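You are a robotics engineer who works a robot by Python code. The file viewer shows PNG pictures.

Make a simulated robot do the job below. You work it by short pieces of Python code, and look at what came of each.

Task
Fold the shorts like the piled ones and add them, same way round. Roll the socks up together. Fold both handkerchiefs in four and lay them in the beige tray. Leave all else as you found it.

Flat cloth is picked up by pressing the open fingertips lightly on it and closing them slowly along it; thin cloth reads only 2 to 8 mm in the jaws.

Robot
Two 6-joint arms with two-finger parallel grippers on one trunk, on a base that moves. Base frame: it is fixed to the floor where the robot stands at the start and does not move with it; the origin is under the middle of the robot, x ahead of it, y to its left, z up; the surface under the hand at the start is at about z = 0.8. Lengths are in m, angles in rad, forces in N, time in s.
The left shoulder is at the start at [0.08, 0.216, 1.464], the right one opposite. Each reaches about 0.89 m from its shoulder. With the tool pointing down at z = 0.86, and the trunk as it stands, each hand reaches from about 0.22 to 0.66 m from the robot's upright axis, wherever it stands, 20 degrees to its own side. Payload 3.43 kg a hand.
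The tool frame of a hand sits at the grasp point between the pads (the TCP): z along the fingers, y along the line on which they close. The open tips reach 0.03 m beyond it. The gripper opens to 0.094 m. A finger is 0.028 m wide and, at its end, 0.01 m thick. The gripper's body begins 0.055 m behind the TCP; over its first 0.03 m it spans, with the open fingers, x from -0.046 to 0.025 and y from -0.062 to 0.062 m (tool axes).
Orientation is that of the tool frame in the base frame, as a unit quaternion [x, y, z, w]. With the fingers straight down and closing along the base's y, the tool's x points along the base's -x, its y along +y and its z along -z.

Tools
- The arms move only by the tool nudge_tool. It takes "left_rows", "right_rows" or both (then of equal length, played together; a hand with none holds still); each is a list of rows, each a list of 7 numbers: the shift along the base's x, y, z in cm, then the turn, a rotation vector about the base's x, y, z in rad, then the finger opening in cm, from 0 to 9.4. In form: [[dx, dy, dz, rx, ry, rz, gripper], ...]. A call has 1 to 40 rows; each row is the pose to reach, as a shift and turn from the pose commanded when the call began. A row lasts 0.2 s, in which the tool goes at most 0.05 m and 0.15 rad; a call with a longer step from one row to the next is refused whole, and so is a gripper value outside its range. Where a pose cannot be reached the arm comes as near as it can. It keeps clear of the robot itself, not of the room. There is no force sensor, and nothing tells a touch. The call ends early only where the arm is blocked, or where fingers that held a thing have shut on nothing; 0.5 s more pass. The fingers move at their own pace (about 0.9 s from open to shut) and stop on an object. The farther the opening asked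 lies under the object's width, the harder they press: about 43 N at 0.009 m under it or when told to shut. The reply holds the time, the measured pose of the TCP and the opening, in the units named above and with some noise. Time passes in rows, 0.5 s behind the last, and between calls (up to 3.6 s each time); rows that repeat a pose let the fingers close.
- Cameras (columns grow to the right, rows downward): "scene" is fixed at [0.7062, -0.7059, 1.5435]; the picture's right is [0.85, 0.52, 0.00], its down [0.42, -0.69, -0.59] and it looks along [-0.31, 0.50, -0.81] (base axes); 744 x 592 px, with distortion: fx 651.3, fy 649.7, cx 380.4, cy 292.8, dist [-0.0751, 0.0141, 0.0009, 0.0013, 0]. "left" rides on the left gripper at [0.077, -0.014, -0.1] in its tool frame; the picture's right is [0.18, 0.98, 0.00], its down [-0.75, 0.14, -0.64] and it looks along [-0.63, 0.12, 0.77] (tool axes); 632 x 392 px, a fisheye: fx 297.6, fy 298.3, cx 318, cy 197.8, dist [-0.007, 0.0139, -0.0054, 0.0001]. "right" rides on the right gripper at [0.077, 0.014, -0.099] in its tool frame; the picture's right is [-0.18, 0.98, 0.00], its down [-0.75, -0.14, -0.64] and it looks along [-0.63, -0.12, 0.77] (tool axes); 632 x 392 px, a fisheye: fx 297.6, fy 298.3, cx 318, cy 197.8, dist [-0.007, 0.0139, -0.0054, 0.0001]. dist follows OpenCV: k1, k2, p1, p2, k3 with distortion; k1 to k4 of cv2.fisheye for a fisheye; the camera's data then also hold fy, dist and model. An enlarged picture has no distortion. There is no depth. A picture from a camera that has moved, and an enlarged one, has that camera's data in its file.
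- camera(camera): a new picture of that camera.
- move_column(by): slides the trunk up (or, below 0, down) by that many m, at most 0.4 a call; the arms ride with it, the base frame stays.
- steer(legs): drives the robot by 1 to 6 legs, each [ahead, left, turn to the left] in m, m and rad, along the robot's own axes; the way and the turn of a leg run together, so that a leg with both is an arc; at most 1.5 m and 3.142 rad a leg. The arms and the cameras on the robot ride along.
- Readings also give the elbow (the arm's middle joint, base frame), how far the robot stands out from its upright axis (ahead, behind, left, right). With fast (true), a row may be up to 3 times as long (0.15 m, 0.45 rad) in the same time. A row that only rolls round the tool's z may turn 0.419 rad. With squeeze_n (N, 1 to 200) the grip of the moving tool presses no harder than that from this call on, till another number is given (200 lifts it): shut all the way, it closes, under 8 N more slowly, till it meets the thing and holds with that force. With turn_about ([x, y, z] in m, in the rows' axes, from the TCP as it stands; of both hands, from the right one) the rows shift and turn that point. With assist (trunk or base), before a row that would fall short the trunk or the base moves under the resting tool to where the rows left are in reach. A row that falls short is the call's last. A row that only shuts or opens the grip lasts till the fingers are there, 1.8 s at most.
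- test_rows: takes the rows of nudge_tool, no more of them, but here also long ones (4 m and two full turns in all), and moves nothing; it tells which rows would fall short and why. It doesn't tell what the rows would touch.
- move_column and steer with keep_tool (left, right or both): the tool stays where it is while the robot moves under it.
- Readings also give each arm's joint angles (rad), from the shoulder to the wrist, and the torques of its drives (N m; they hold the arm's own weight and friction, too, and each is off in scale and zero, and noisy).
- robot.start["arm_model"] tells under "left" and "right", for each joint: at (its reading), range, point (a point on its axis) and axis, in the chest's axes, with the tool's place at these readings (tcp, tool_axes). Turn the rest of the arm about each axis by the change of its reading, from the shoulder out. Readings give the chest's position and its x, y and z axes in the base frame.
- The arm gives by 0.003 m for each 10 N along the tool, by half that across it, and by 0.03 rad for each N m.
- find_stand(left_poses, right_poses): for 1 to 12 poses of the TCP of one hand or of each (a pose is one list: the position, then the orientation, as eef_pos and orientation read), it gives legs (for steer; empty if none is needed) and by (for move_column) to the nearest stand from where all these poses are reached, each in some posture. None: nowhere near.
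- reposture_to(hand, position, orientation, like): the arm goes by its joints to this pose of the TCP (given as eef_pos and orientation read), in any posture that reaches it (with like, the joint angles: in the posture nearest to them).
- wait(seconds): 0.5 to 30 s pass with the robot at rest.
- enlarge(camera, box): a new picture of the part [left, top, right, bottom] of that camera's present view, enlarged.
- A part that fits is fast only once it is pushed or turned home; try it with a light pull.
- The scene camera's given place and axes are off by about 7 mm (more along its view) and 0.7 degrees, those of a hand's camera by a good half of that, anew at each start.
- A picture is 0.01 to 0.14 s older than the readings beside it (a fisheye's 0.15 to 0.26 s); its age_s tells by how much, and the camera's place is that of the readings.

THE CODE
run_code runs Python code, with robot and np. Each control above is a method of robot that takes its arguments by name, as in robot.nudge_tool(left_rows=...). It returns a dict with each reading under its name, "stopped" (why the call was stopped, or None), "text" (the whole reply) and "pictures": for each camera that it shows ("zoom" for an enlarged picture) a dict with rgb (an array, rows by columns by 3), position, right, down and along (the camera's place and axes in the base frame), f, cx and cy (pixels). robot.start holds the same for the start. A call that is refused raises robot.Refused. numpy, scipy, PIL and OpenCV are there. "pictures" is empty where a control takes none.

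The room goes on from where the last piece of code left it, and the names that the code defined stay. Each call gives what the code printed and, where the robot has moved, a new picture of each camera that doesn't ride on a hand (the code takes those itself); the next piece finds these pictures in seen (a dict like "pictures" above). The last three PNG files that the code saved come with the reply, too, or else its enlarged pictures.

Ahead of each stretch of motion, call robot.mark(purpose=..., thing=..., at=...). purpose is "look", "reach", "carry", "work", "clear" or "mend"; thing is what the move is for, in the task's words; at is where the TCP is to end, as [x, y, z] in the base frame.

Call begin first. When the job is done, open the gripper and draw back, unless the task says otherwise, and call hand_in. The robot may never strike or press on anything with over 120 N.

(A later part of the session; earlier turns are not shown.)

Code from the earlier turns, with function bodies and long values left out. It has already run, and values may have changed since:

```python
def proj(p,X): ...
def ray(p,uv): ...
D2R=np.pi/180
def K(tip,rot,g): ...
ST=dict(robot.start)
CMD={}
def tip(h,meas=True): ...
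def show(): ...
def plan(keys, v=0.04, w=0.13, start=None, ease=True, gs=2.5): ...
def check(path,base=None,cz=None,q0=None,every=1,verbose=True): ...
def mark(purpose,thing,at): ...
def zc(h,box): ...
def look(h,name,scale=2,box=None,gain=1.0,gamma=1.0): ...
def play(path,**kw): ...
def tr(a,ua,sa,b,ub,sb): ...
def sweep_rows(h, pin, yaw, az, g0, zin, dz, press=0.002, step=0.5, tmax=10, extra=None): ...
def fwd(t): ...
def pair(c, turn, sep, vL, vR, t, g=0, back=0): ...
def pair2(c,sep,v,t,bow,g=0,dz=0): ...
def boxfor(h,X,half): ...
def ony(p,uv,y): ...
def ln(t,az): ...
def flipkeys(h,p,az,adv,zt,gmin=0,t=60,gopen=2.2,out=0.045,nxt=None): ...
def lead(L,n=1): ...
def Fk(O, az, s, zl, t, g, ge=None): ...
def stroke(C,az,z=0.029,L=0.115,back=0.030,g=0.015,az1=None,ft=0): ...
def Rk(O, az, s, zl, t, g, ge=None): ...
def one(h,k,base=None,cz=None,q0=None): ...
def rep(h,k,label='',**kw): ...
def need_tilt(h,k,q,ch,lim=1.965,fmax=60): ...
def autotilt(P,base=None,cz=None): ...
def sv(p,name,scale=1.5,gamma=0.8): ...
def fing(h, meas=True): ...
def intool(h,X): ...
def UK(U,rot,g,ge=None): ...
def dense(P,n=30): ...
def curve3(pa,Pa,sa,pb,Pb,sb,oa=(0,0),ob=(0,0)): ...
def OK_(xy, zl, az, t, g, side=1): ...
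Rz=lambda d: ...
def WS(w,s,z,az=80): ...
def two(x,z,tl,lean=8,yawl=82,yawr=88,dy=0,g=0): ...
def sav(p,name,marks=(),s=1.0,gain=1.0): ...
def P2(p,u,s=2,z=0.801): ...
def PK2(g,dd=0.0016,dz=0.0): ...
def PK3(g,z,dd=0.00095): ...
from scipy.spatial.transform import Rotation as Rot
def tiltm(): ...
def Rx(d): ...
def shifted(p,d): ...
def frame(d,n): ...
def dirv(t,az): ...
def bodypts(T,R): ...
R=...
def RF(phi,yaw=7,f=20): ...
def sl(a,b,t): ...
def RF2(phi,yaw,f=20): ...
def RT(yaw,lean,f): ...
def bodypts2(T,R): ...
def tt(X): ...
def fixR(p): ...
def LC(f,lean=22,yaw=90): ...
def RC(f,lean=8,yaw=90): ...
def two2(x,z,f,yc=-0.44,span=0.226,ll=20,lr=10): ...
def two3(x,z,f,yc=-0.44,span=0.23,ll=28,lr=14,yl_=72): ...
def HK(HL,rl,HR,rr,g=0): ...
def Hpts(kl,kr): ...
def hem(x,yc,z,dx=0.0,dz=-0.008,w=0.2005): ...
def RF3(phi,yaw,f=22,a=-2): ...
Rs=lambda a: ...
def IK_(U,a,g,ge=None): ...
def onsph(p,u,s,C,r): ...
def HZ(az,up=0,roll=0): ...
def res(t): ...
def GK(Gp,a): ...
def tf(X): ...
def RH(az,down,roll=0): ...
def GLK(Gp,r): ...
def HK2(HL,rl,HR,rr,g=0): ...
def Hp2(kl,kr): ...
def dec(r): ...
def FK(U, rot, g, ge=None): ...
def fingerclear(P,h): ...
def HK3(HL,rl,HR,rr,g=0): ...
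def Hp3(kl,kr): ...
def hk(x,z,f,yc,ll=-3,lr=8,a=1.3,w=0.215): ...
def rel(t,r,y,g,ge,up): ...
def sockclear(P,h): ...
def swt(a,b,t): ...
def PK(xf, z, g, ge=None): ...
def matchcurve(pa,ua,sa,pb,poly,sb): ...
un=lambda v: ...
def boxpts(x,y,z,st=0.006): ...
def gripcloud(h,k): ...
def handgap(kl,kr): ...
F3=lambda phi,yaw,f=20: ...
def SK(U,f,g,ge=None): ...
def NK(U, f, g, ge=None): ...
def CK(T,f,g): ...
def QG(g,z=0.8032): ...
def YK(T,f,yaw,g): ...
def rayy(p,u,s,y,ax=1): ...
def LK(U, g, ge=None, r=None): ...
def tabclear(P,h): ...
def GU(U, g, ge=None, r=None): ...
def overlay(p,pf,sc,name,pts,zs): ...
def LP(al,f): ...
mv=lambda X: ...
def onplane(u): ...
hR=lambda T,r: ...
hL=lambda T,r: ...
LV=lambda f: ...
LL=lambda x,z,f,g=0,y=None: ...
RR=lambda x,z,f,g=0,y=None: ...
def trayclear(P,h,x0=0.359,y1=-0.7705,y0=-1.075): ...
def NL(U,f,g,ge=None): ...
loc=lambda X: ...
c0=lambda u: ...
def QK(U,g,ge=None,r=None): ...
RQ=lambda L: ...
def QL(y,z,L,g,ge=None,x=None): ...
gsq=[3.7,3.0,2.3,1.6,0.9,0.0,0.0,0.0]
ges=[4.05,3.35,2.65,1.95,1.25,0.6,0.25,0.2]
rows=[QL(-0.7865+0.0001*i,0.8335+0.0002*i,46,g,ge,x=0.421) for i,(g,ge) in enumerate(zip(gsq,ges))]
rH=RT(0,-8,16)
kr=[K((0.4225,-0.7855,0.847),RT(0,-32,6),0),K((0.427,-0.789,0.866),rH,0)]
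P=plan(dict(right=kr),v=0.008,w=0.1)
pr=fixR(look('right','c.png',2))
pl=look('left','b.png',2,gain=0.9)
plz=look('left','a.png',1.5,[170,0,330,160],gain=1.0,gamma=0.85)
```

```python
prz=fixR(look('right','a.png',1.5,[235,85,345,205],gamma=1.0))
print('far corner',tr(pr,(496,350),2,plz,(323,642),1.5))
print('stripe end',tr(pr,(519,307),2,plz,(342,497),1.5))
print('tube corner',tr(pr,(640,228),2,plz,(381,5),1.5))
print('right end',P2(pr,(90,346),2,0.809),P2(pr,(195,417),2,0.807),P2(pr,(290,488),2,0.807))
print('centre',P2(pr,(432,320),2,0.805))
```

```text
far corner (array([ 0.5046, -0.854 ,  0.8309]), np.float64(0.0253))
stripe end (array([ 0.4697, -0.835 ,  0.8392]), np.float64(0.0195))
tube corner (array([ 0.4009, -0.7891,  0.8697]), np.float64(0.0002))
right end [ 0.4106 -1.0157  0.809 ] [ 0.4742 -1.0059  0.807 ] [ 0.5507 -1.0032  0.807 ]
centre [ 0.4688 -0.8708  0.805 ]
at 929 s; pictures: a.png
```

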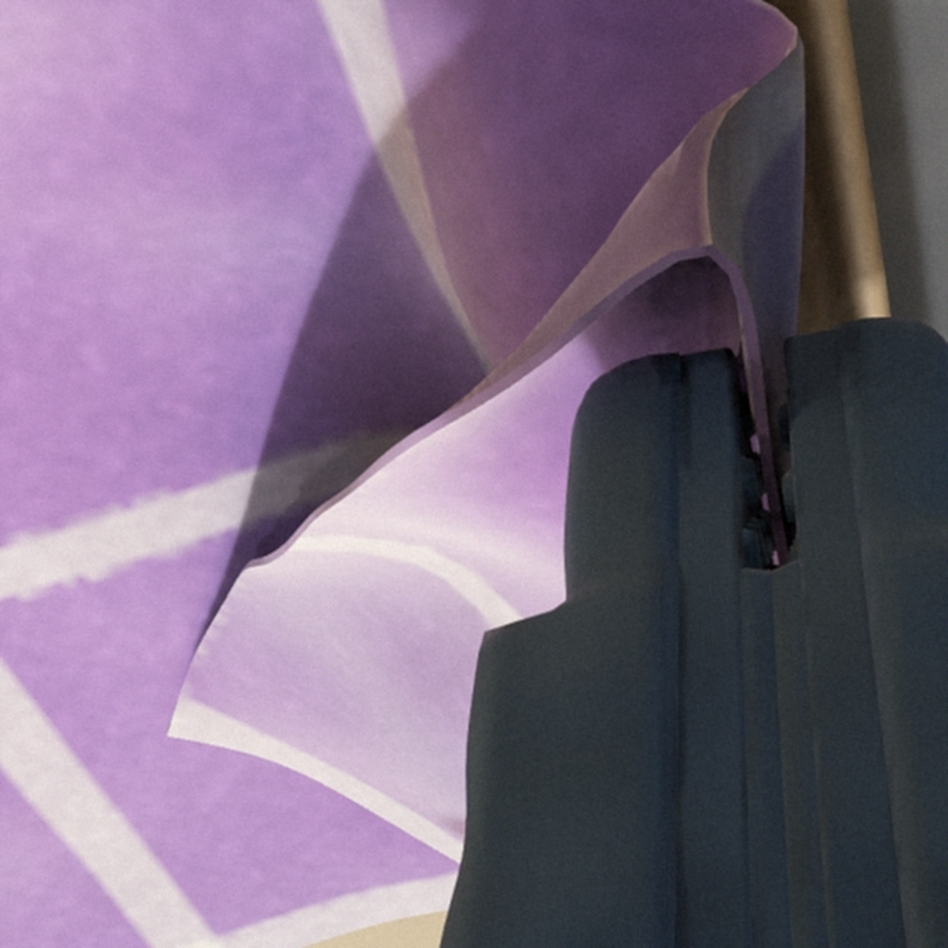

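```python
C0=np.array([0.4009,-0.7891,0.8697])
def onray(p,u,s,C,d):
    r=ray(p,np.array(u)/s); r=r if np.ndim(r)==1 else r[1]; r=un(r); o=np.array(p['position']); b=(o-C)@r; D=b*b-((o-C)@(o-C)-d*d)
    return [np.round(o+r*(-b+sg*np.sqrt(max(D,0))),4).tolist() for sg in (-1,1)]
for d in (0.062,0.067): print('inner mid',d,onray(prz,(290,543),1.5,C0,d)[1],'outer mid',onray(plz,(342,497),1.5,C0,d))
for d in (0.12,0.13,0.137): print('inner far',d,onray(prz,(168,737),1.5,C0,d)[1],'outer far',onray(plz,(323,642),1.5,C0,d))
print('outer cross stripe at long stripe',[np.round(rayy(plz,(600,470),1.5,x,0),4).tolist() for x in (0.465,0.47)])
print('tube cross stripe',[np.round(P2(pr,(540,138),2,z),4).tolist() for z in (0.81,0.815,0.82)])
```

```text
inner mid 0.062 [0.4414, -0.8252, 0.8397] outer mid [[0.4624, -0.7782, 0.8877], [0.4624, -0.7782, 0.8877]]
inner mid 0.067 [0.4452, -0.8262, 0.8357] outer mid [[0.4577, -0.7647, 0.8955], [0.4671, -0.7917, 0.8799]]
inner far 0.12 [0.4871, -0.8518, 0.8146] outer far [[0.4497, -0.7013, 0.9354], [0.5113, -0.8354, 0.8616]]
inner far 0.13 [0.4947, -0.8543, 0.8076] outer far [[0.4445, -0.69, 0.9417], [0.5165, -0.8467, 0.8553]]
inner far 0.137 [0.5, -0.856, 0.8028] outer far [[0.441, -0.6825, 0.9458], [0.52, -0.8542, 0.8512]]
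outer cross stripe at long stripe [[0.465, -0.7891, 0.8264], [0.47, -0.8037, 0.8141]]
tube cross stripe [[0.4054, -0.8082, 0.81], [0.4026, -0.8078, 0.815], [0.3999, -0.8074, 0.82]]
at 929 s; pictures: none, as the robot has not moved
```

```python
kr=[K((0.425,-0.812,0.864),RT(0,-24,10),0),K((0.423,-0.842,0.852),RT(0,-40,4),0),K((0.422,-0.872,0.836),RT(0,-50,0),0)]
P=plan(dict(right=kr),v=0.010,w=0.1); print(len(P['right']),trayclear(P,'right',y1=-0.774))
mark('work','purple handkerchief',kr[-1][0])
print(play(P)); show()
pr=fixR(look('right','c.png',2)); pl=look('left','b.png',2,gain=0.9); prz=fixR(look('right','a.png',1.5,[200,60,420,280],gamma=0.9))
```

```text
12 [28.6, 31.3, 34.9, 39.5, 43.9, 46.4, 42.4, 38.5, 34.6, 30.3, 25.7, 23.0]
True
left tip [ 0.4708 -0.6552  0.8975] err mm [ 0.8 -0.2 -0.5] rot 0.005 open 0.0498 q [0.513, 0.222, 0.0, 1.491, 0.702, -2.004, -0.291] tau [-0.79, 12.75, 1.15, 8.15, 0.78, -0.22, 0.12]
right tip [ 0.4227 -0.8713  0.8356] err mm [ 0.7  0.7 -0.4] rot 0.002 open 0.0016 q [-0.262, 0.007, 0.0, 1.489, 0.871, -1.335, 0.099] tau [0.49, 7.48, -0.03, 4.49, 0.97, 0.09, -0.19]
t 931.5 base [0.0033, -0.9192, -0.014] chest [0.0042, -0.9201, 1.4099]
at 931 s; pictures: scene, c.png, b.png, a.png
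```

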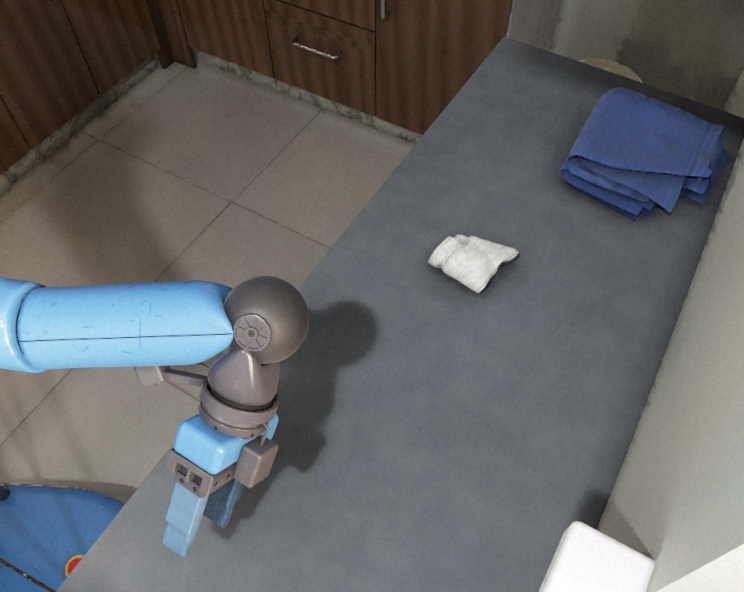

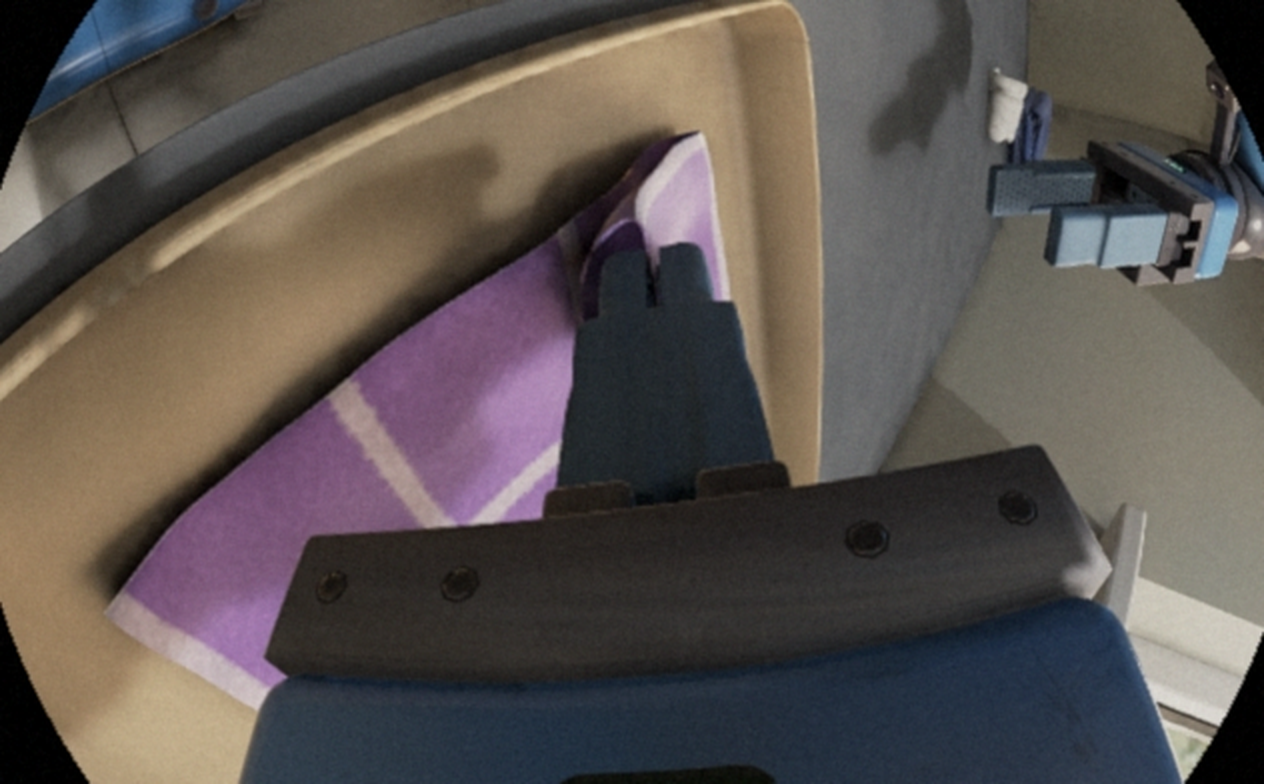

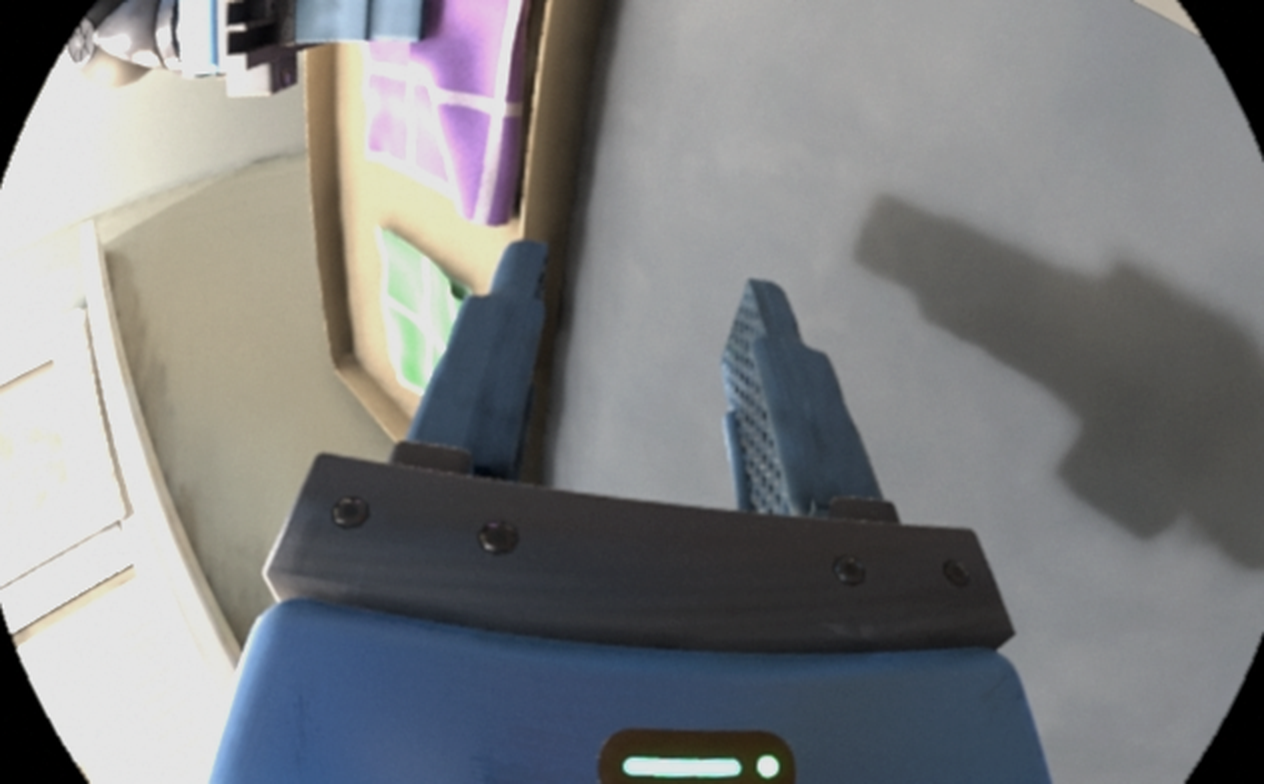

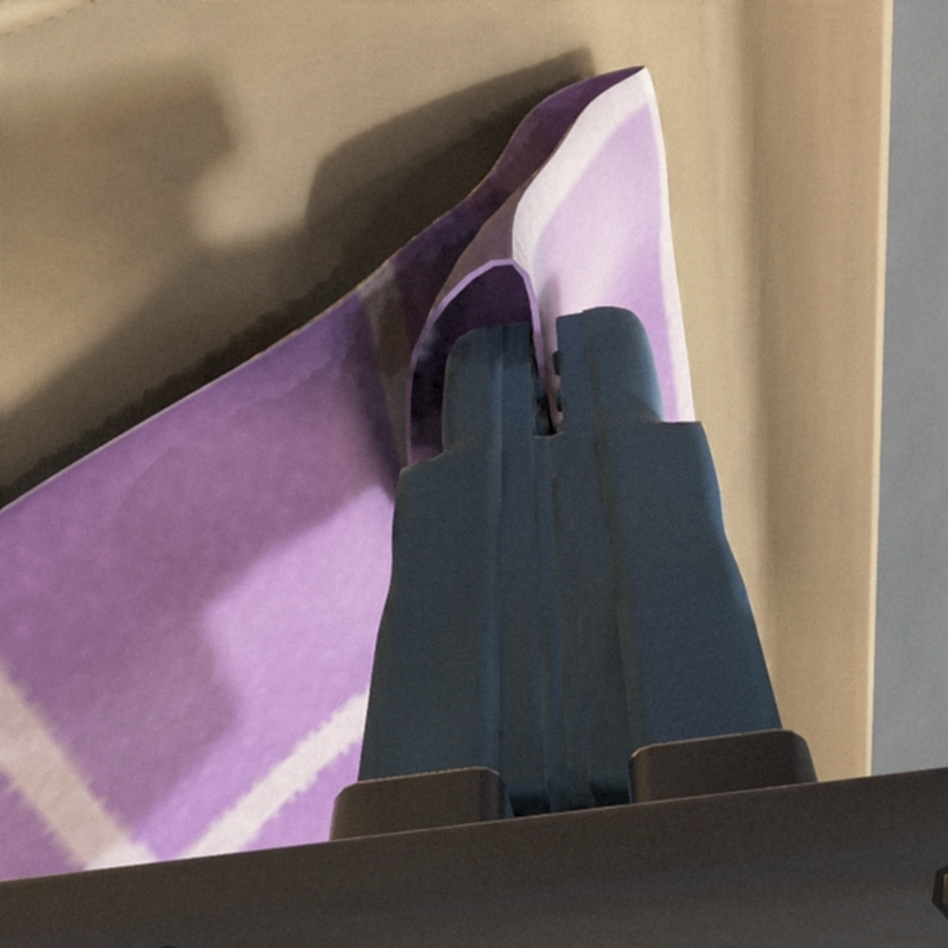

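```python
kl=[K((0.495,-0.73,0.905),RT(0,30,0),6.0),K((0.525,-0.815,0.895),RT(0,20,0),7.0)]
P=plan(dict(left=kl),v=0.03,w=0.12); print(len(P['left'])); q=check(P,every=3); gaps=[round(handgap(k,CMD['right']),3) for k in P['left']]; print(gaps)
if min(gaps)>0.03:
    mark('look','purple handkerchief',kl[-1][0])
    print(play(P)); show()
    pl=look('left','b.png',2,gain=0.95); plz=look('left','a.png',1.5,[200,0,420,200],gamma=1.1)
```

```text
7
 0 | l [ 0.46  0.21  1.53  0.68 -1.99 -0.24] e0.000 wall0.288 sill0.24 tab0.131 | gap 0.165
 3 | l [ 0.17  0.19  1.66  0.51 -1.89 -0.01] e0.000 wall0.262 sill0.21 tab0.153 | gap 0.107
 6 | l [-0.05  0.25  1.59  0.36 -1.80  0.16] e0.000 wall0.238 sill0.18 tab0.154 | gap 0.088
[0.185, 0.16, 0.137, 0.116, 0.095, 0.077, 0.071]
True
left tip [ 0.5256 -0.8151  0.8947] err mm [ 0.6 -0.1 -0.3] rot 0.006 open 0.0688 q [-0.051, 0.239, 0.0, 1.602, 0.353, -1.798, 0.159] tau [-0.54, 12.86, 1.35, 8.75, 0.53, 0.2, 0.1]
right tip [ 0.4228 -0.8714  0.8356] err mm [ 0.8  0.6 -0.4] rot 0.002 open 0.0016 q [-0.262, 0.007, 0.0, 1.489, 0.869, -1.335, 0.099] tau [0.25, 7.46, -0.38, 4.6, 1.08, 0.24, -0.16]
t 933.3 base [0.0033, -0.9192, -0.014] chest [0.0042, -0.9202, 1.4099]
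at 933 s; pictures: scene, b.png, a.png
```

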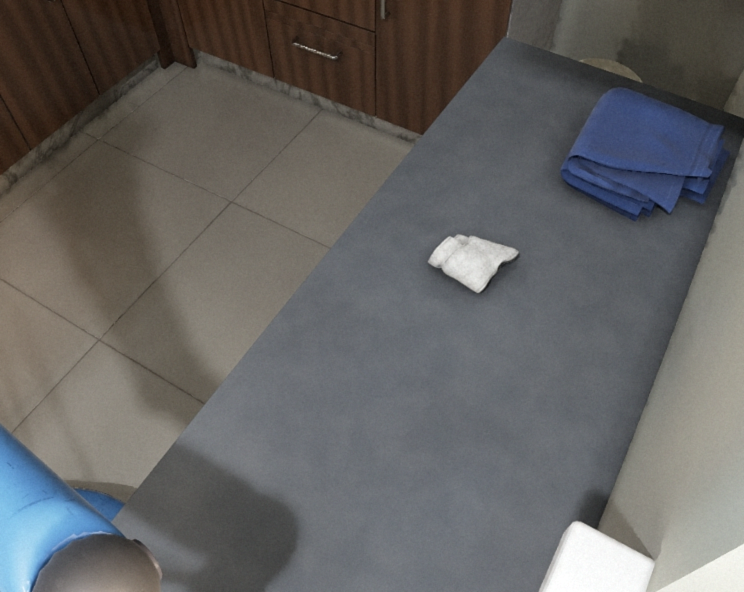

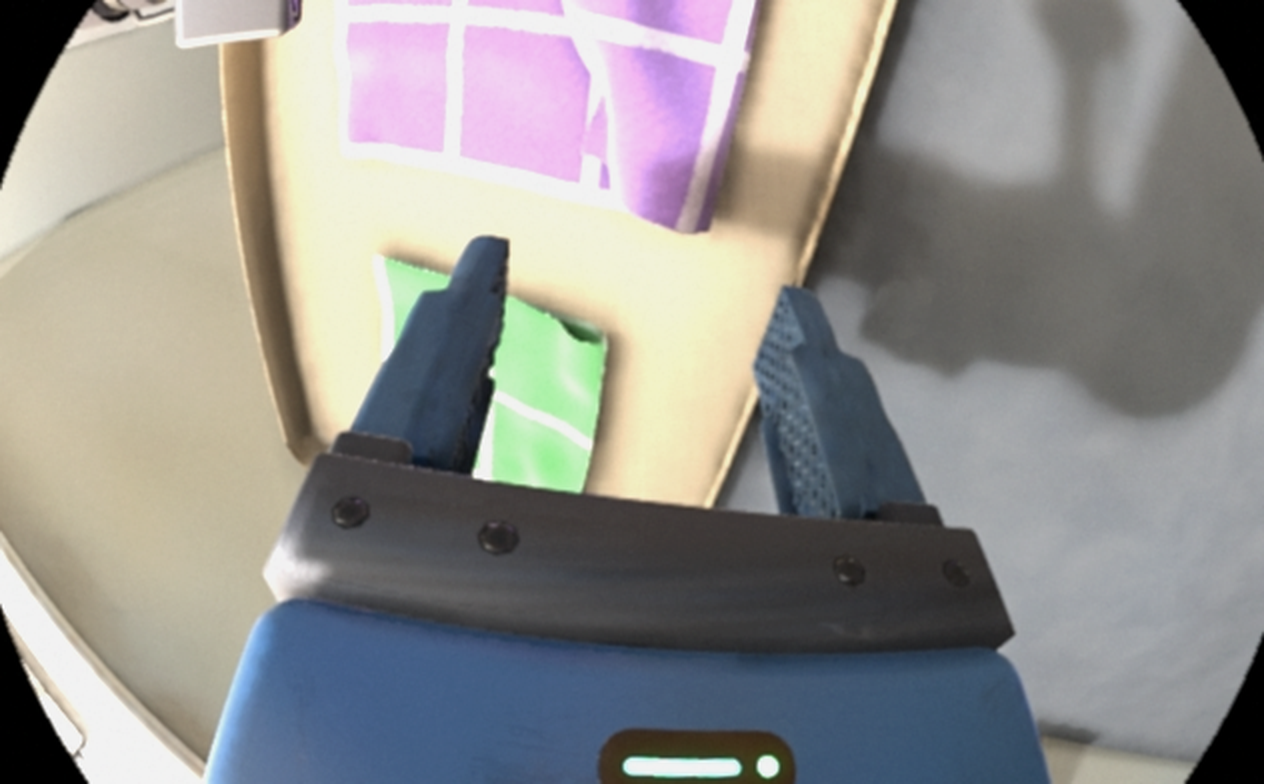

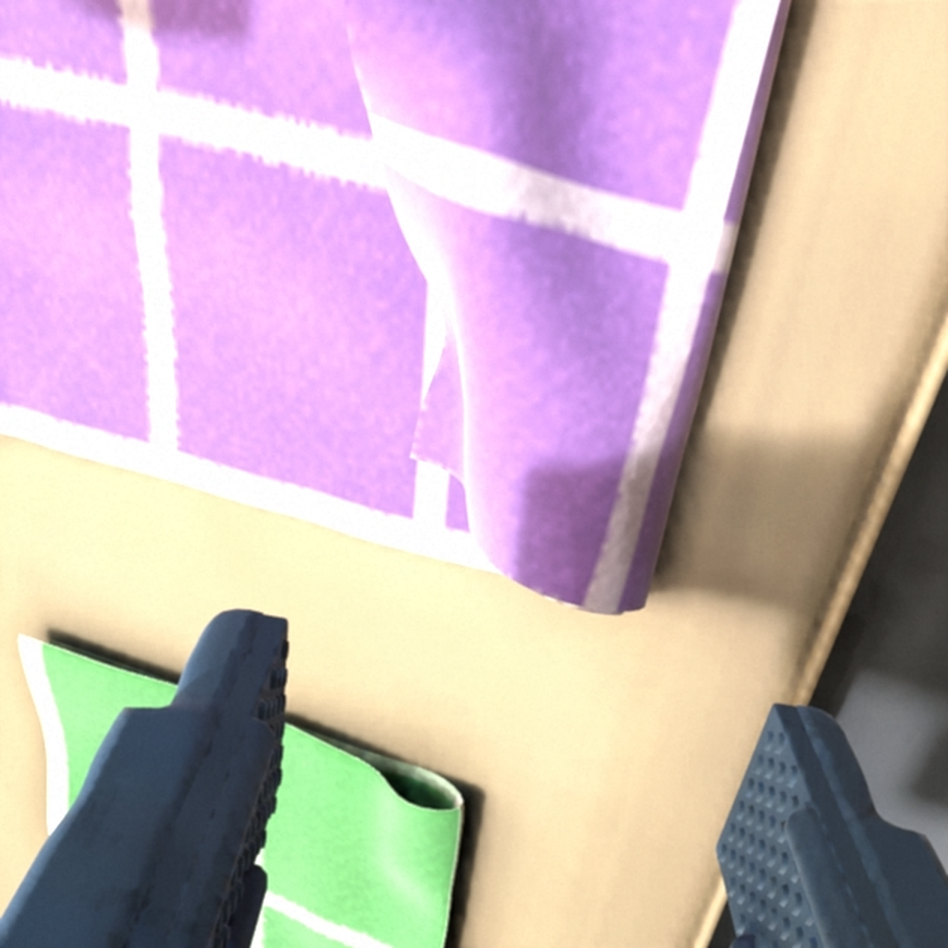

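```python
plz2=look('left','a.png',1.5,[270,20,370,125],gamma=2.0)
for nm,u,z in (('inner far',(413,457),0.809),('base centre far',(428,535),0.806),('fold far',(645,608),0.815),('fold mid',(731,247),0.815),('outer stripe end',(378,140),0.835),('outer low',(468,520),0.81)):
    print(nm,np.round(P2(plz,u,1.5,z),4))
print('right end far',P2(pl,(343,153),2,0.806),'mid',P2(pl,(337,14),2,0.806))
```

```text
inner far [ 0.5191 -0.8696  0.809 ]
base centre far [ 0.5356 -0.865   0.806 ]
fold far [ 0.5323 -0.812   0.815 ]
fold mid [ 0.4677 -0.8149  0.815 ]
outer stripe end [ 0.4643 -0.8716  0.835 ]
outer low [ 0.528  -0.8549  0.81  ]
right end far [ 0.5464 -1.0017  0.806 ] mid [ 0.4752 -1.007   0.806 ]
at 933 s; pictures: a.png
```

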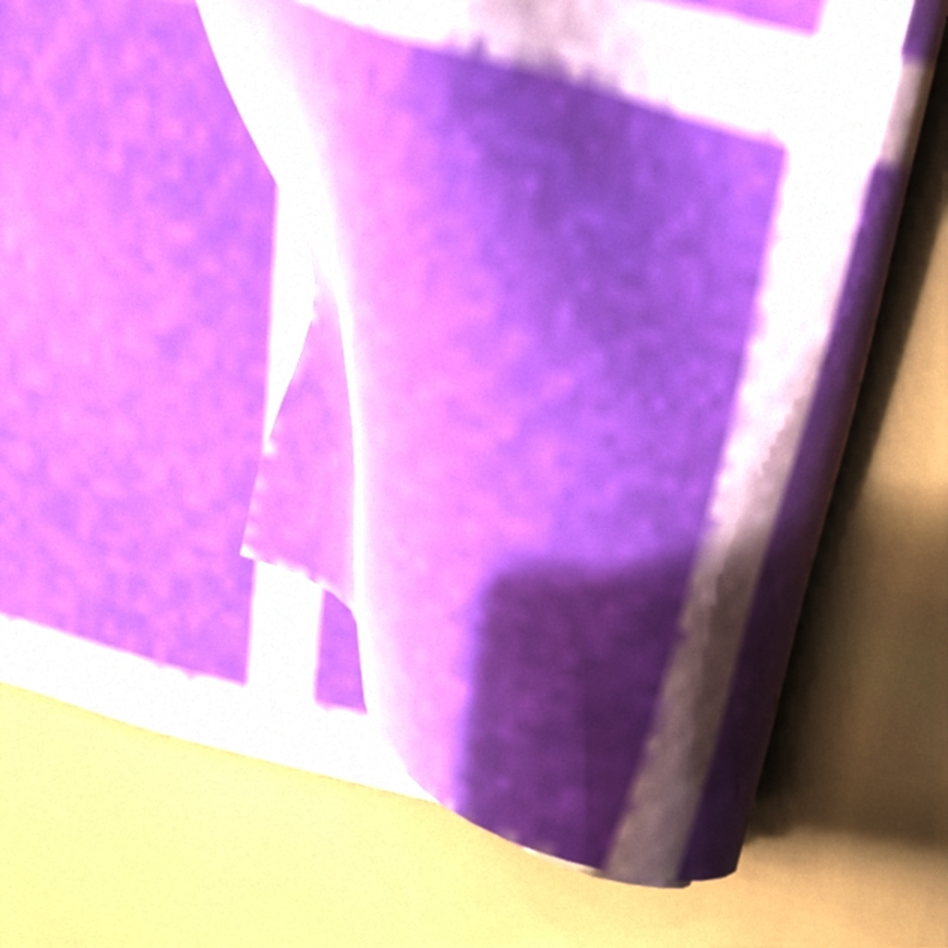

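```python
rR=RT(0,-48,0); zR=rR.apply([0,0,1])
for sg in (1,-1):
    r=Rot.from_rotvec(sg*zR*30*D2R)*rR; print(sg,np.round(r.apply([1,0,0]),2))
def fr(z,x):
    z=un(z); x=un(np.array(x,float)-(np.array(x)@z)*z); return Rot.from_matrix(np.c_[x,np.cross(z,x),z])
rR2=Rot.from_rotvec(zR*30*D2R)*rR
if rR2.apply([1,0,0])[2]<0: rR2=Rot.from_rotvec(-zR*30*D2R)*rR
TR2=np.array([0.420,-0.863,0.860]); Cc=TR2+rR2.apply([0.021,0,-0.009]); tt=un(np.array([0.400,-0.812,0.820])-Cc); Gt=Cc+0.037*tt; print(Cc,tt,Gt,np.linalg.norm(np.array([0.400,-0.812,0.820])-Cc))
rLg=fr((0.64,-0.44,-0.63),tt); print(np.round(rLg.as_matrix(),2)); zL=rLg.apply([0,0,1])
r0=CMD['left'][1]
kl=[K((0.47,-0.785,0.905),sl(r0,rLg,0.35),5.6),K((0.405,-0.785,0.90),sl(r0,rLg,0.75),4.2),K(Gt-0.025*zL,rLg,3.2)]
kr=[K((0.422,-0.870,0.843),sl(CMD['right'][1],rR2,0.3),0),K((0.421,-0.866,0.854),sl(CMD['right'][1],rR2,0.7),0),K(TR2,rR2,0)]
P=plan(dict(left=kl,right=kr),v=0.025,w=0.135); print(len(P['left'])); q=check(P,every=2)
print([round(handgap(a,b),3) for a,b in zip(P['left'],P['right'])],trayclear(P,'left',y1=-0.774))
kg=K(Gt+0.013*zL,rLg,3.2); print('at grip',handgap(kg,kr[-1]),trayclear(dict(left=[kg]),'left',y1=-0.774)); check(dict(left=[kg],right=[kr[-1]]),q0=q)
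```

```text
1 [-0.87  0.33  0.37]
-1 [-0.87 -0.33 -0.37]
[ 0.4018 -0.8627  0.8738] [-0.0245  0.6852 -0.728 ] [ 0.4009 -0.8373  0.8469] 0.07393999202852518
[[-0.12  0.76  0.64]
 [ 0.75  0.49 -0.44]
 [-0.65  0.43 -0.63]]
12
 0 | l [-0.05  0.20  1.66  0.34 -1.79  0.09] e0.000 wall0.250 sill0.19 tab0.158 | r [-0.26  0.00  1.50  0.87 -1.34  0.12] e0.000 wall0.341 sill0.30 tab0.049 | gap 0.086
 2 | l [-0.03  0.04  1.88  0.30 -1.72 -0.14] e0.000 wall0.296 sill0.24 tab0.166 | r [-0.26  0.00  1.51  0.86 -1.34  0.22] e0.000 wall0.341 sill0.30 tab0.053 | gap 0.081
 4 | l [-0.02 -0.13  2.04  0.29 -1.57 -0.38] e0.000 wall0.331 sill0.29 tab0.168 | r [-0.27 -0.00  1.53  0.85 -1.35  0.32] e0.000 wall0.342 sill0.30 tab0.058 | gap 0.068
 6 | l [-0.01 -0.32  2.15  0.31 -1.36 -0.64] e0.000 wall0.362 sill0.33 tab0.163 | r [-0.28 -0.00  1.55  0.84 -1.36  0.44] e0.000 wall0.343 sill0.29 tab0.064 | gap 0.063
 8 | l [ 0.03 -0.47  2.18  0.42 -1.13 -0.98] e0.000 wall0.387 sill0.35 tab0.144 | r [-0.28 -0.00  1.57  0.83 -1.37  0.56] e0.000 wall0.344 sill0.29 tab0.071 | gap 0.067
10 | l [-0.06 -0.55  2.07  0.54 -0.81 -1.29] e0.000 wall0.405 sill0.38 tab0.113 | r [-0.29 -0.00  1.59  0.82 -1.38  0.69] e0.000 wall0.346 sill0.29 tab0.077 | gap 0.050
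11 | l [-0.11 -0.56  2.02  0.58 -0.71 -1.37] e0.000 wall0.409 sill0.39 tab0.100 | r [-0.30 -0.00  1.60  0.81 -1.38  0.73] e0.000 wall0.345 sill0.29 tab0.079 | gap 0.039
[0.065, 0.063, 0.068, 0.067, 0.064, 0.059, 0.053, 0.053, 0.056, 0.051, 0.04, 0.027] [46.5, 53.4, 58.7, 61.8, 62.4, 62.5, 61.7, 56.7, 49.0, 35.7, 16.9, 5.9]
at grip 0.013263813818869806 [0.0]
 0 | l [-0.19 -0.47  1.89  0.53 -0.64 -1.29] e0.000 wall0.384 sill0.37 tab0.061 | r [-0.30 -0.00  1.60  0.81 -1.38  0.73] e0.000 wall0.345 sill0.29 tab0.079 | gap 0.018
at 933 s; pictures: none, as the robot has not moved
```

```python
rR2=Rot.from_rotvec(zR*35*D2R)*RT(0,-48,0)
TR2=np.array([0.420,-0.872,0.874]); Cc=TR2+rR2.apply([0.021,0,-0.009]); Ap=np.array([0.400,-0.822,0.820]); tt=un(Ap-Cc); print(Cc,tt,np.linalg.norm(Ap-Cc))
for zz in [(0.64,-0.44,-0.63),(0.55,-0.5,-0.67),(0.5,-0.56,-0.66),(0.6,-0.56,-0.57),(0.45,-0.5,-0.74)]:
  for s in (0.037,0.042):
    Gt=Cc+s*tt; rLg=fr(zz,tt); zL=rLg.apply([0,0,1]); kg=K(Gt+0.013*zL,rLg,3.0)
    print(zz,s,np.round(Gt,3),'gap %.3f'%handgap(kg,K(TR2,rR2,0)),trayclear(dict(left=[kg]),'left',y1=-0.774),'low %.3f'%gripcloud('left',kg)[:,2].min())
```

```text
[ 0.4028 -0.8706  0.889 ] [-0.0331  0.5759 -0.8168] 0.08443872654765942
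(0.64, -0.44, -0.63) 0.037 [ 0.402 -0.849  0.859] gap 0.014 [4.8] low 0.831
(0.64, -0.44, -0.63) 0.042 [ 0.401 -0.846  0.855] gap 0.017 [1.9] low 0.827
(0.55, -0.5, -0.67) 0.037 [ 0.402 -0.849  0.859] gap 0.013 [5.1] low 0.833
(0.55, -0.5, -0.67) 0.042 [ 0.401 -0.846  0.855] gap 0.018 [2.3] low 0.828
(0.5, -0.56, -0.66) 0.037 [ 0.402 -0.849  0.859] gap 0.013 [5.6] low 0.833
(0.5, -0.56, -0.66) 0.042 [ 0.401 -0.846  0.855] gap 0.018 [2.1] low 0.829
(0.6, -0.56, -0.57) 0.037 [ 0.402 -0.849  0.859] gap 0.014 [4.6] low 0.826
(0.6, -0.56, -0.57) 0.042 [ 0.401 -0.846  0.855] gap 0.018 [1.4] low 0.821
(0.45, -0.5, -0.74) 0.037 [ 0.402 -0.849  0.859] gap 0.013 [7.6] low 0.834
(0.45, -0.5, -0.74) 0.042 [ 0.401 -0.846  0.855] gap 0.017 [3.6] low 0.830
at 933 s; pictures: none, as the robot has not moved
```

```python
TR2=np.array([0.426,-0.873,0.877]); Cc=TR2+rR2.apply([0.021,0,-0.009]); Ap=np.array([0.403,-0.824,0.820]); tt=un(Ap-Cc); Gt=Cc+0.038*tt
rLg=fr((0.52,-0.5,-0.69),tt); zL=rLg.apply([0,0,1])
r0=CMD['left'][1]
kl=[K((0.475,-0.785,0.91),sl(r0,rLg,0.35),5.6),K((0.415,-0.79,0.905),sl(r0,rLg,0.78),4.0),K(Gt-0.018*zL,rLg,2.8)]
kr=[K((0.423,-0.872,0.848),sl(CMD['right'][1],rR2,0.3),0),K((0.425,-0.873,0.866),sl(CMD['right'][1],rR2,0.72),0),K(TR2,rR2,0)]
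P=plan(dict(left=kl,right=kr),v=0.025,w=0.135); print(len(P['left'])); q=check(P,every=3)
gaps=[round(handgap(a,b),3) for a,b in zip(P['left'],P['right'])]; tc=trayclear(P,'left',y1=-0.774); print(gaps,tc)
if min(gaps)>0.018 and min(tc)>8:
    mark('mend','purple handkerchief',kl[-1][0])
    print(play(P)); show()
    pl=look('left','b.png',2,gain=0.95); pr=fixR(look('right','c.png',2)); plz=look('left','a.png',1.5,[220,20,420,220])
```

```text
12
 0 | l [-0.04  0.20  1.66  0.35 -1.80  0.09] e0.000 wall0.249 sill0.19 tab0.158 | r [-0.26  0.00  1.50  0.87 -1.34  0.13] e0.000 wall0.341 sill0.30 tab0.050 | gap 0.087
 3 | l [ 0.01 -0.01  1.95  0.34 -1.70 -0.27] e0.000 wall0.312 sill0.25 tab0.171 | r [-0.26 -0.00  1.54  0.85 -1.36  0.31] e0.000 wall0.341 sill0.29 tab0.061 | gap 0.079
 6 | l [ 0.04 -0.24  2.11  0.40 -1.48 -0.66] e0.000 wall0.353 sill0.31 tab0.159 | r [-0.26 -0.00  1.58  0.84 -1.39  0.51] e0.000 wall0.341 sill0.29 tab0.074 | gap 0.065
 9 | l [ 0.05 -0.42  2.13  0.53 -1.20 -1.08] e0.000 wall0.384 sill0.35 tab0.141 | r [-0.26 -0.00  1.62  0.82 -1.42  0.72] e0.000 wall0.341 sill0.29 tab0.089 | gap 0.057
11 | l [-0.09 -0.46  2.04  0.57 -0.97 -1.21] e0.000 wall0.396 sill0.37 tab0.108 | r [-0.26  0.00  1.64  0.81 -1.44  0.83] e0.000 wall0.337 sill0.29 tab0.097 | gap 0.031
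[0.066, 0.065, 0.071, 0.071, 0.068, 0.063, 0.057, 0.054, 0.056, 0.047, 0.033, 0.02] [47.4, 55.7, 62.3, 65.4, 65.6, 65.3, 64.5, 63.3, 60.3, 48.4, 31.8, 22.4]
True
left tip [ 0.3978 -0.8416  0.8725] err mm [ 0.9  0.1 -0.3] rot 0.006 open 0.0278 q [-0.082, -0.464, 0.0, 2.046, 0.564, -0.977, -1.21] tau [-0.63, 0.08, 1.19, 9.14, 0.59, 0.52, 0.17]
right tip [ 0.4268 -0.8723  0.876 ] err mm [ 0.8  0.7 -1. ] rot 0.003 open 0.0016 q [-0.272, 0.002, 0.0, 1.641, 0.813, -1.428, 0.836] tau [0.16, 7.31, -0.13, 4.79, 1.01, 0.35, -0.14]
t 936.2 base [0.0033, -0.9191, -0.014] chest [0.0044, -0.9202, 1.4099]
at 936 s; pictures: scene, b.png, c.png, a.png
```

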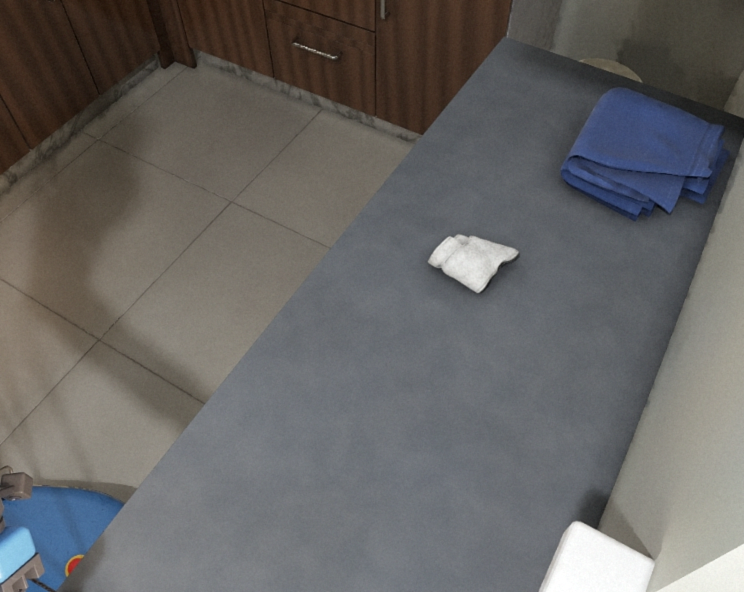

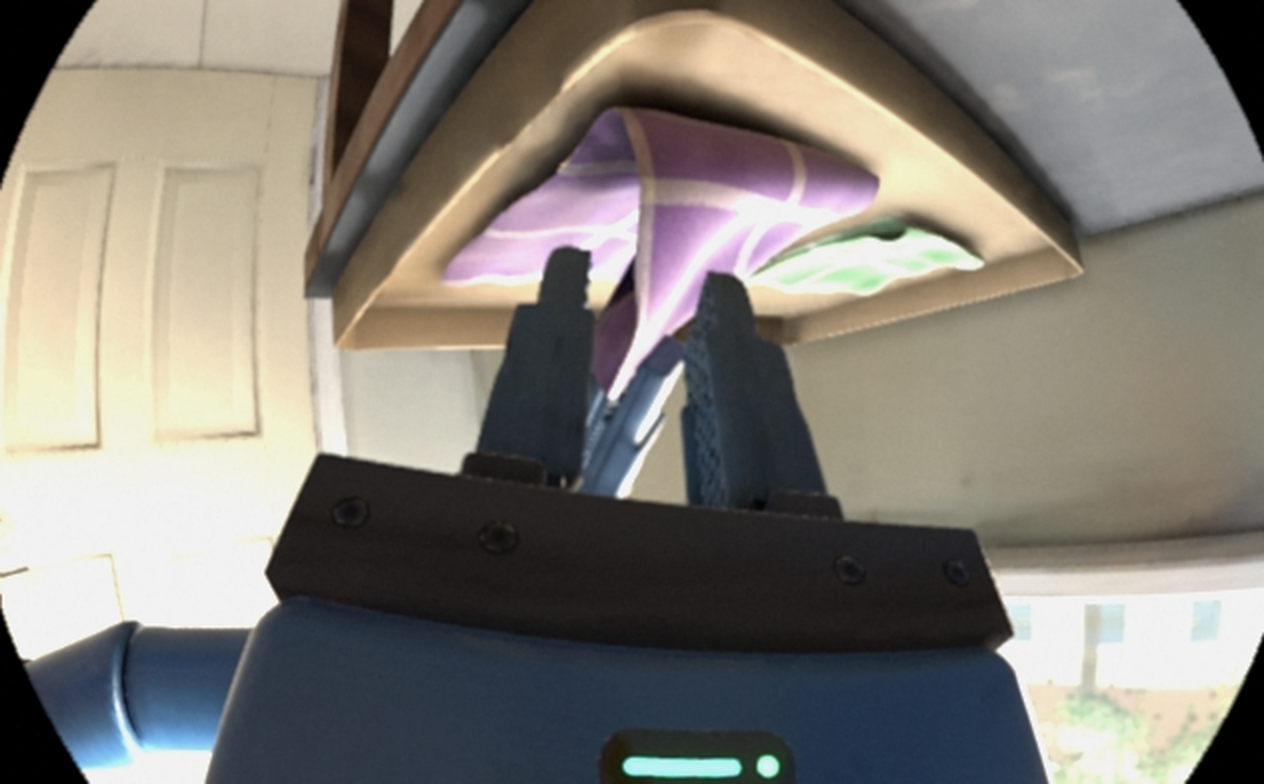

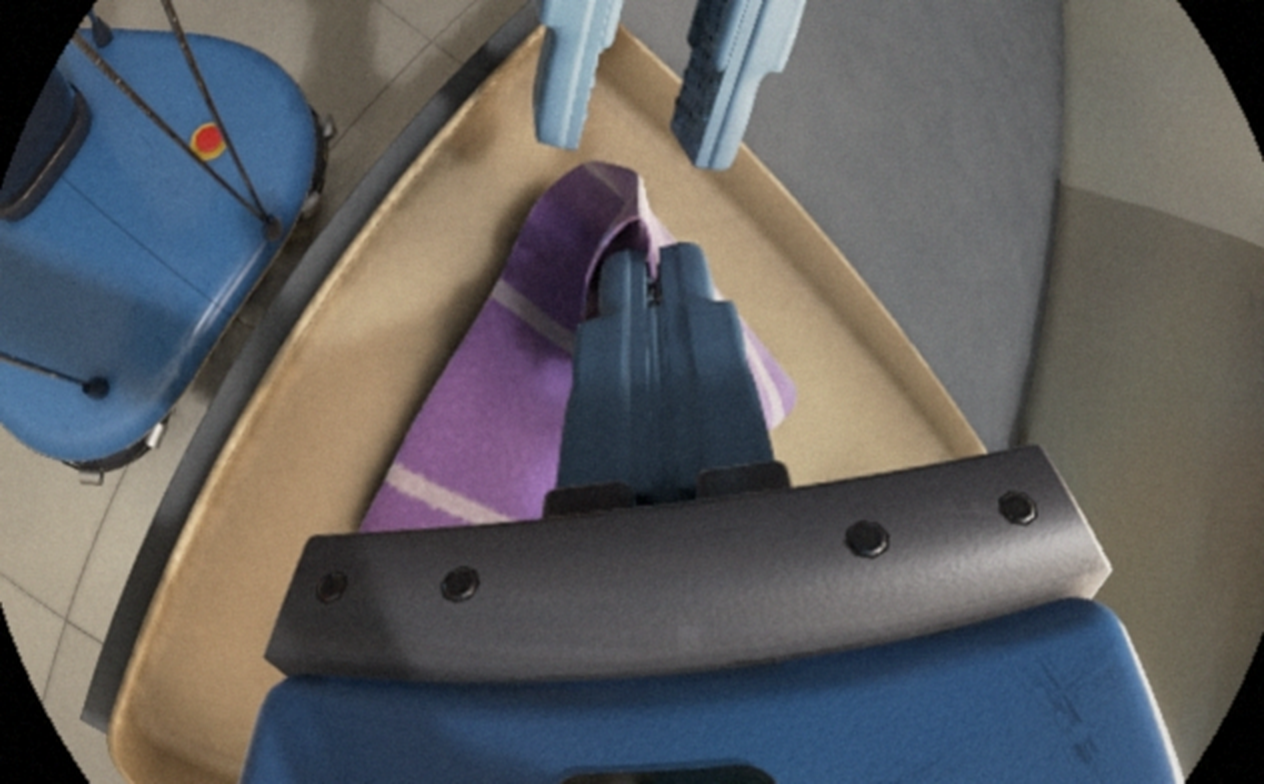

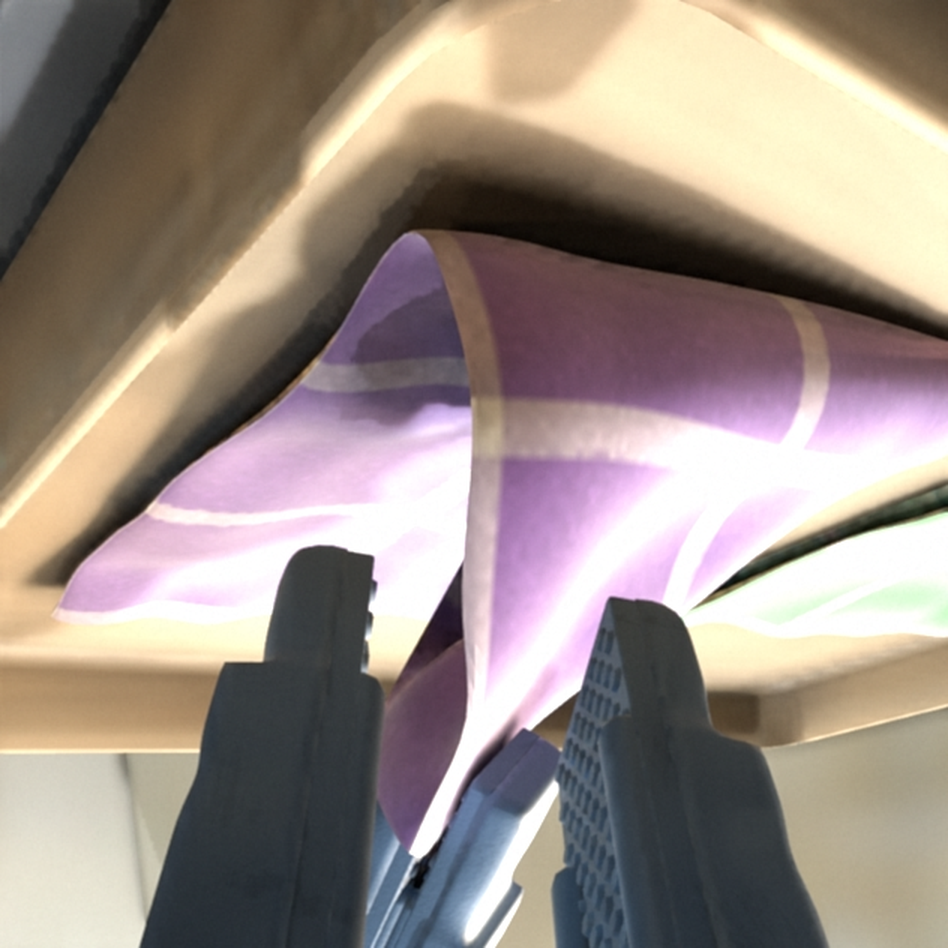

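```python
prz=fixR(look('right','a.png',1.5,[250,40,380,160],gamma=0.8))
rl=R.from_quat(ST['left_orientation']); Tl=tip('left'); loc=lambda X: np.round(rl.inv().apply(np.array(X)-Tl),4)
X,e=tr(pr,(638,216),2,plz,(413,857),1.5); print('corner',X,e,loc(X))
poly=[(638,216),(637,200),(638,185),(636,172),(620,166),(598,162)]
for u in [(462,750),(466,650),(467,550),(472,430),(462,340)]:
    r=matchcurve(plz,u,1.5,pr,poly,2); print(u,r,loc(r[0]))
```

```text
corner [ 0.4053 -0.8685  0.8926] 0.0004 [-0.0342 -0.0019  0.0033]
(462, 750) (array([ 0.4026, -0.8513,  0.8801]), 0.0, array([634., 171.])) [-0.013   0.0012  0.002 ]
(466, 650) (array([ 0.4008, -0.8455,  0.8679]), 0.0, array([615., 165.])) [-0.0004 -0.0006  0.0067]
(467, 550) (array([ 0.3991, -0.8407,  0.8562]), 0.0, array([599., 162.])) [ 0.0113 -0.0027  0.0115]
(472, 430) (array([ 0.3996, -0.8343,  0.8437]), 0.0022, array([598., 162.])) [ 0.0241 -0.0024  0.0173]
(462, 340) (array([ 0.3992, -0.8303,  0.835 ]), 0.0047, array([598., 162.])) [ 0.0328 -0.003   0.0211]
at 936 s; pictures: a.png
```

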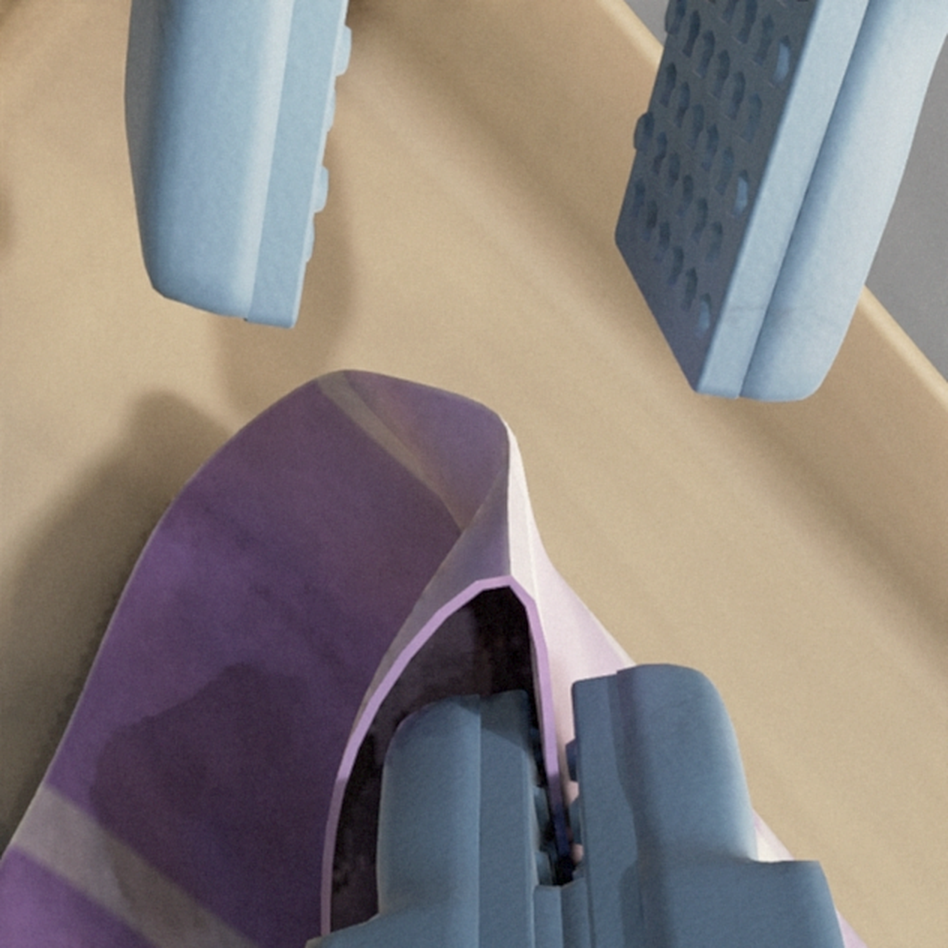

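```python
T0=tip('left',False); M=rLg.as_matrix(); TG=T0+M@np.array([0.005,0.001,0.021])
rows=[K(T0+M@np.array([0.0015,0.0,0.004]),rLg,2.8),K(T0+M@np.array([0.0035,0.0005,0.011]),rLg,2.8),K(T0+M@np.array([0.0045,0.001,0.017]),rLg,2.6),K(TG-0.001*M[:,2],rLg,1.9),K(TG-0.0005*M[:,2],rLg,1.0),K(TG,rLg,0),K(TG+0.0003*M[:,2],rLg,0),K(TG+0.0006*M[:,2],rLg,0)]
P=dict(left=rows); gaps=[round(handgap(k,CMD['right']),3) for k in rows]; tc=trayclear(P,'left',y1=-0.774); print(gaps,tc)
if min(gaps)>0.009 and min(tc)>4:
    mark('mend','purple handkerchief',rows[-1][0])
    print(play(P)); show()
    pl=look('left','b.png',2,gain=0.95); prz=fixR(look('right','a.png',1.5,[230,20,400,190],gamma=0.8))
```

```text
[0.019, 0.02, 0.018, 0.018, 0.018, 0.018, 0.018, 0.018] [19.7, 17.5, 15.3, 14.6, 17.1, 19.0, 19.0, 18.9]
True
left tip [ 0.4086 -0.8484  0.8546] err mm [ 0.7  0.1 -0.2] rot 0.004 open 0.0019 q [-0.11, -0.426, 0.0, 1.965, 0.565, -0.929, -1.208] tau [-0.73, 1.46, 1.05, 8.42, 0.63, 0.72, 0.06]
right tip [ 0.4266 -0.8723  0.876 ] err mm [ 0.6  0.7 -1. ] rot 0.004 open 0.0016 q [-0.272, 0.002, 0.0, 1.641, 0.813, -1.428, 0.834] tau [0.11, 7.16, -0.1, 4.75, 1.0, 0.42, -0.09]
t 943.3 base [0.0033, -0.9191, -0.014] chest [0.0041, -0.9201, 1.4099]
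at 943 s; pictures: scene, b.png, a.png
```

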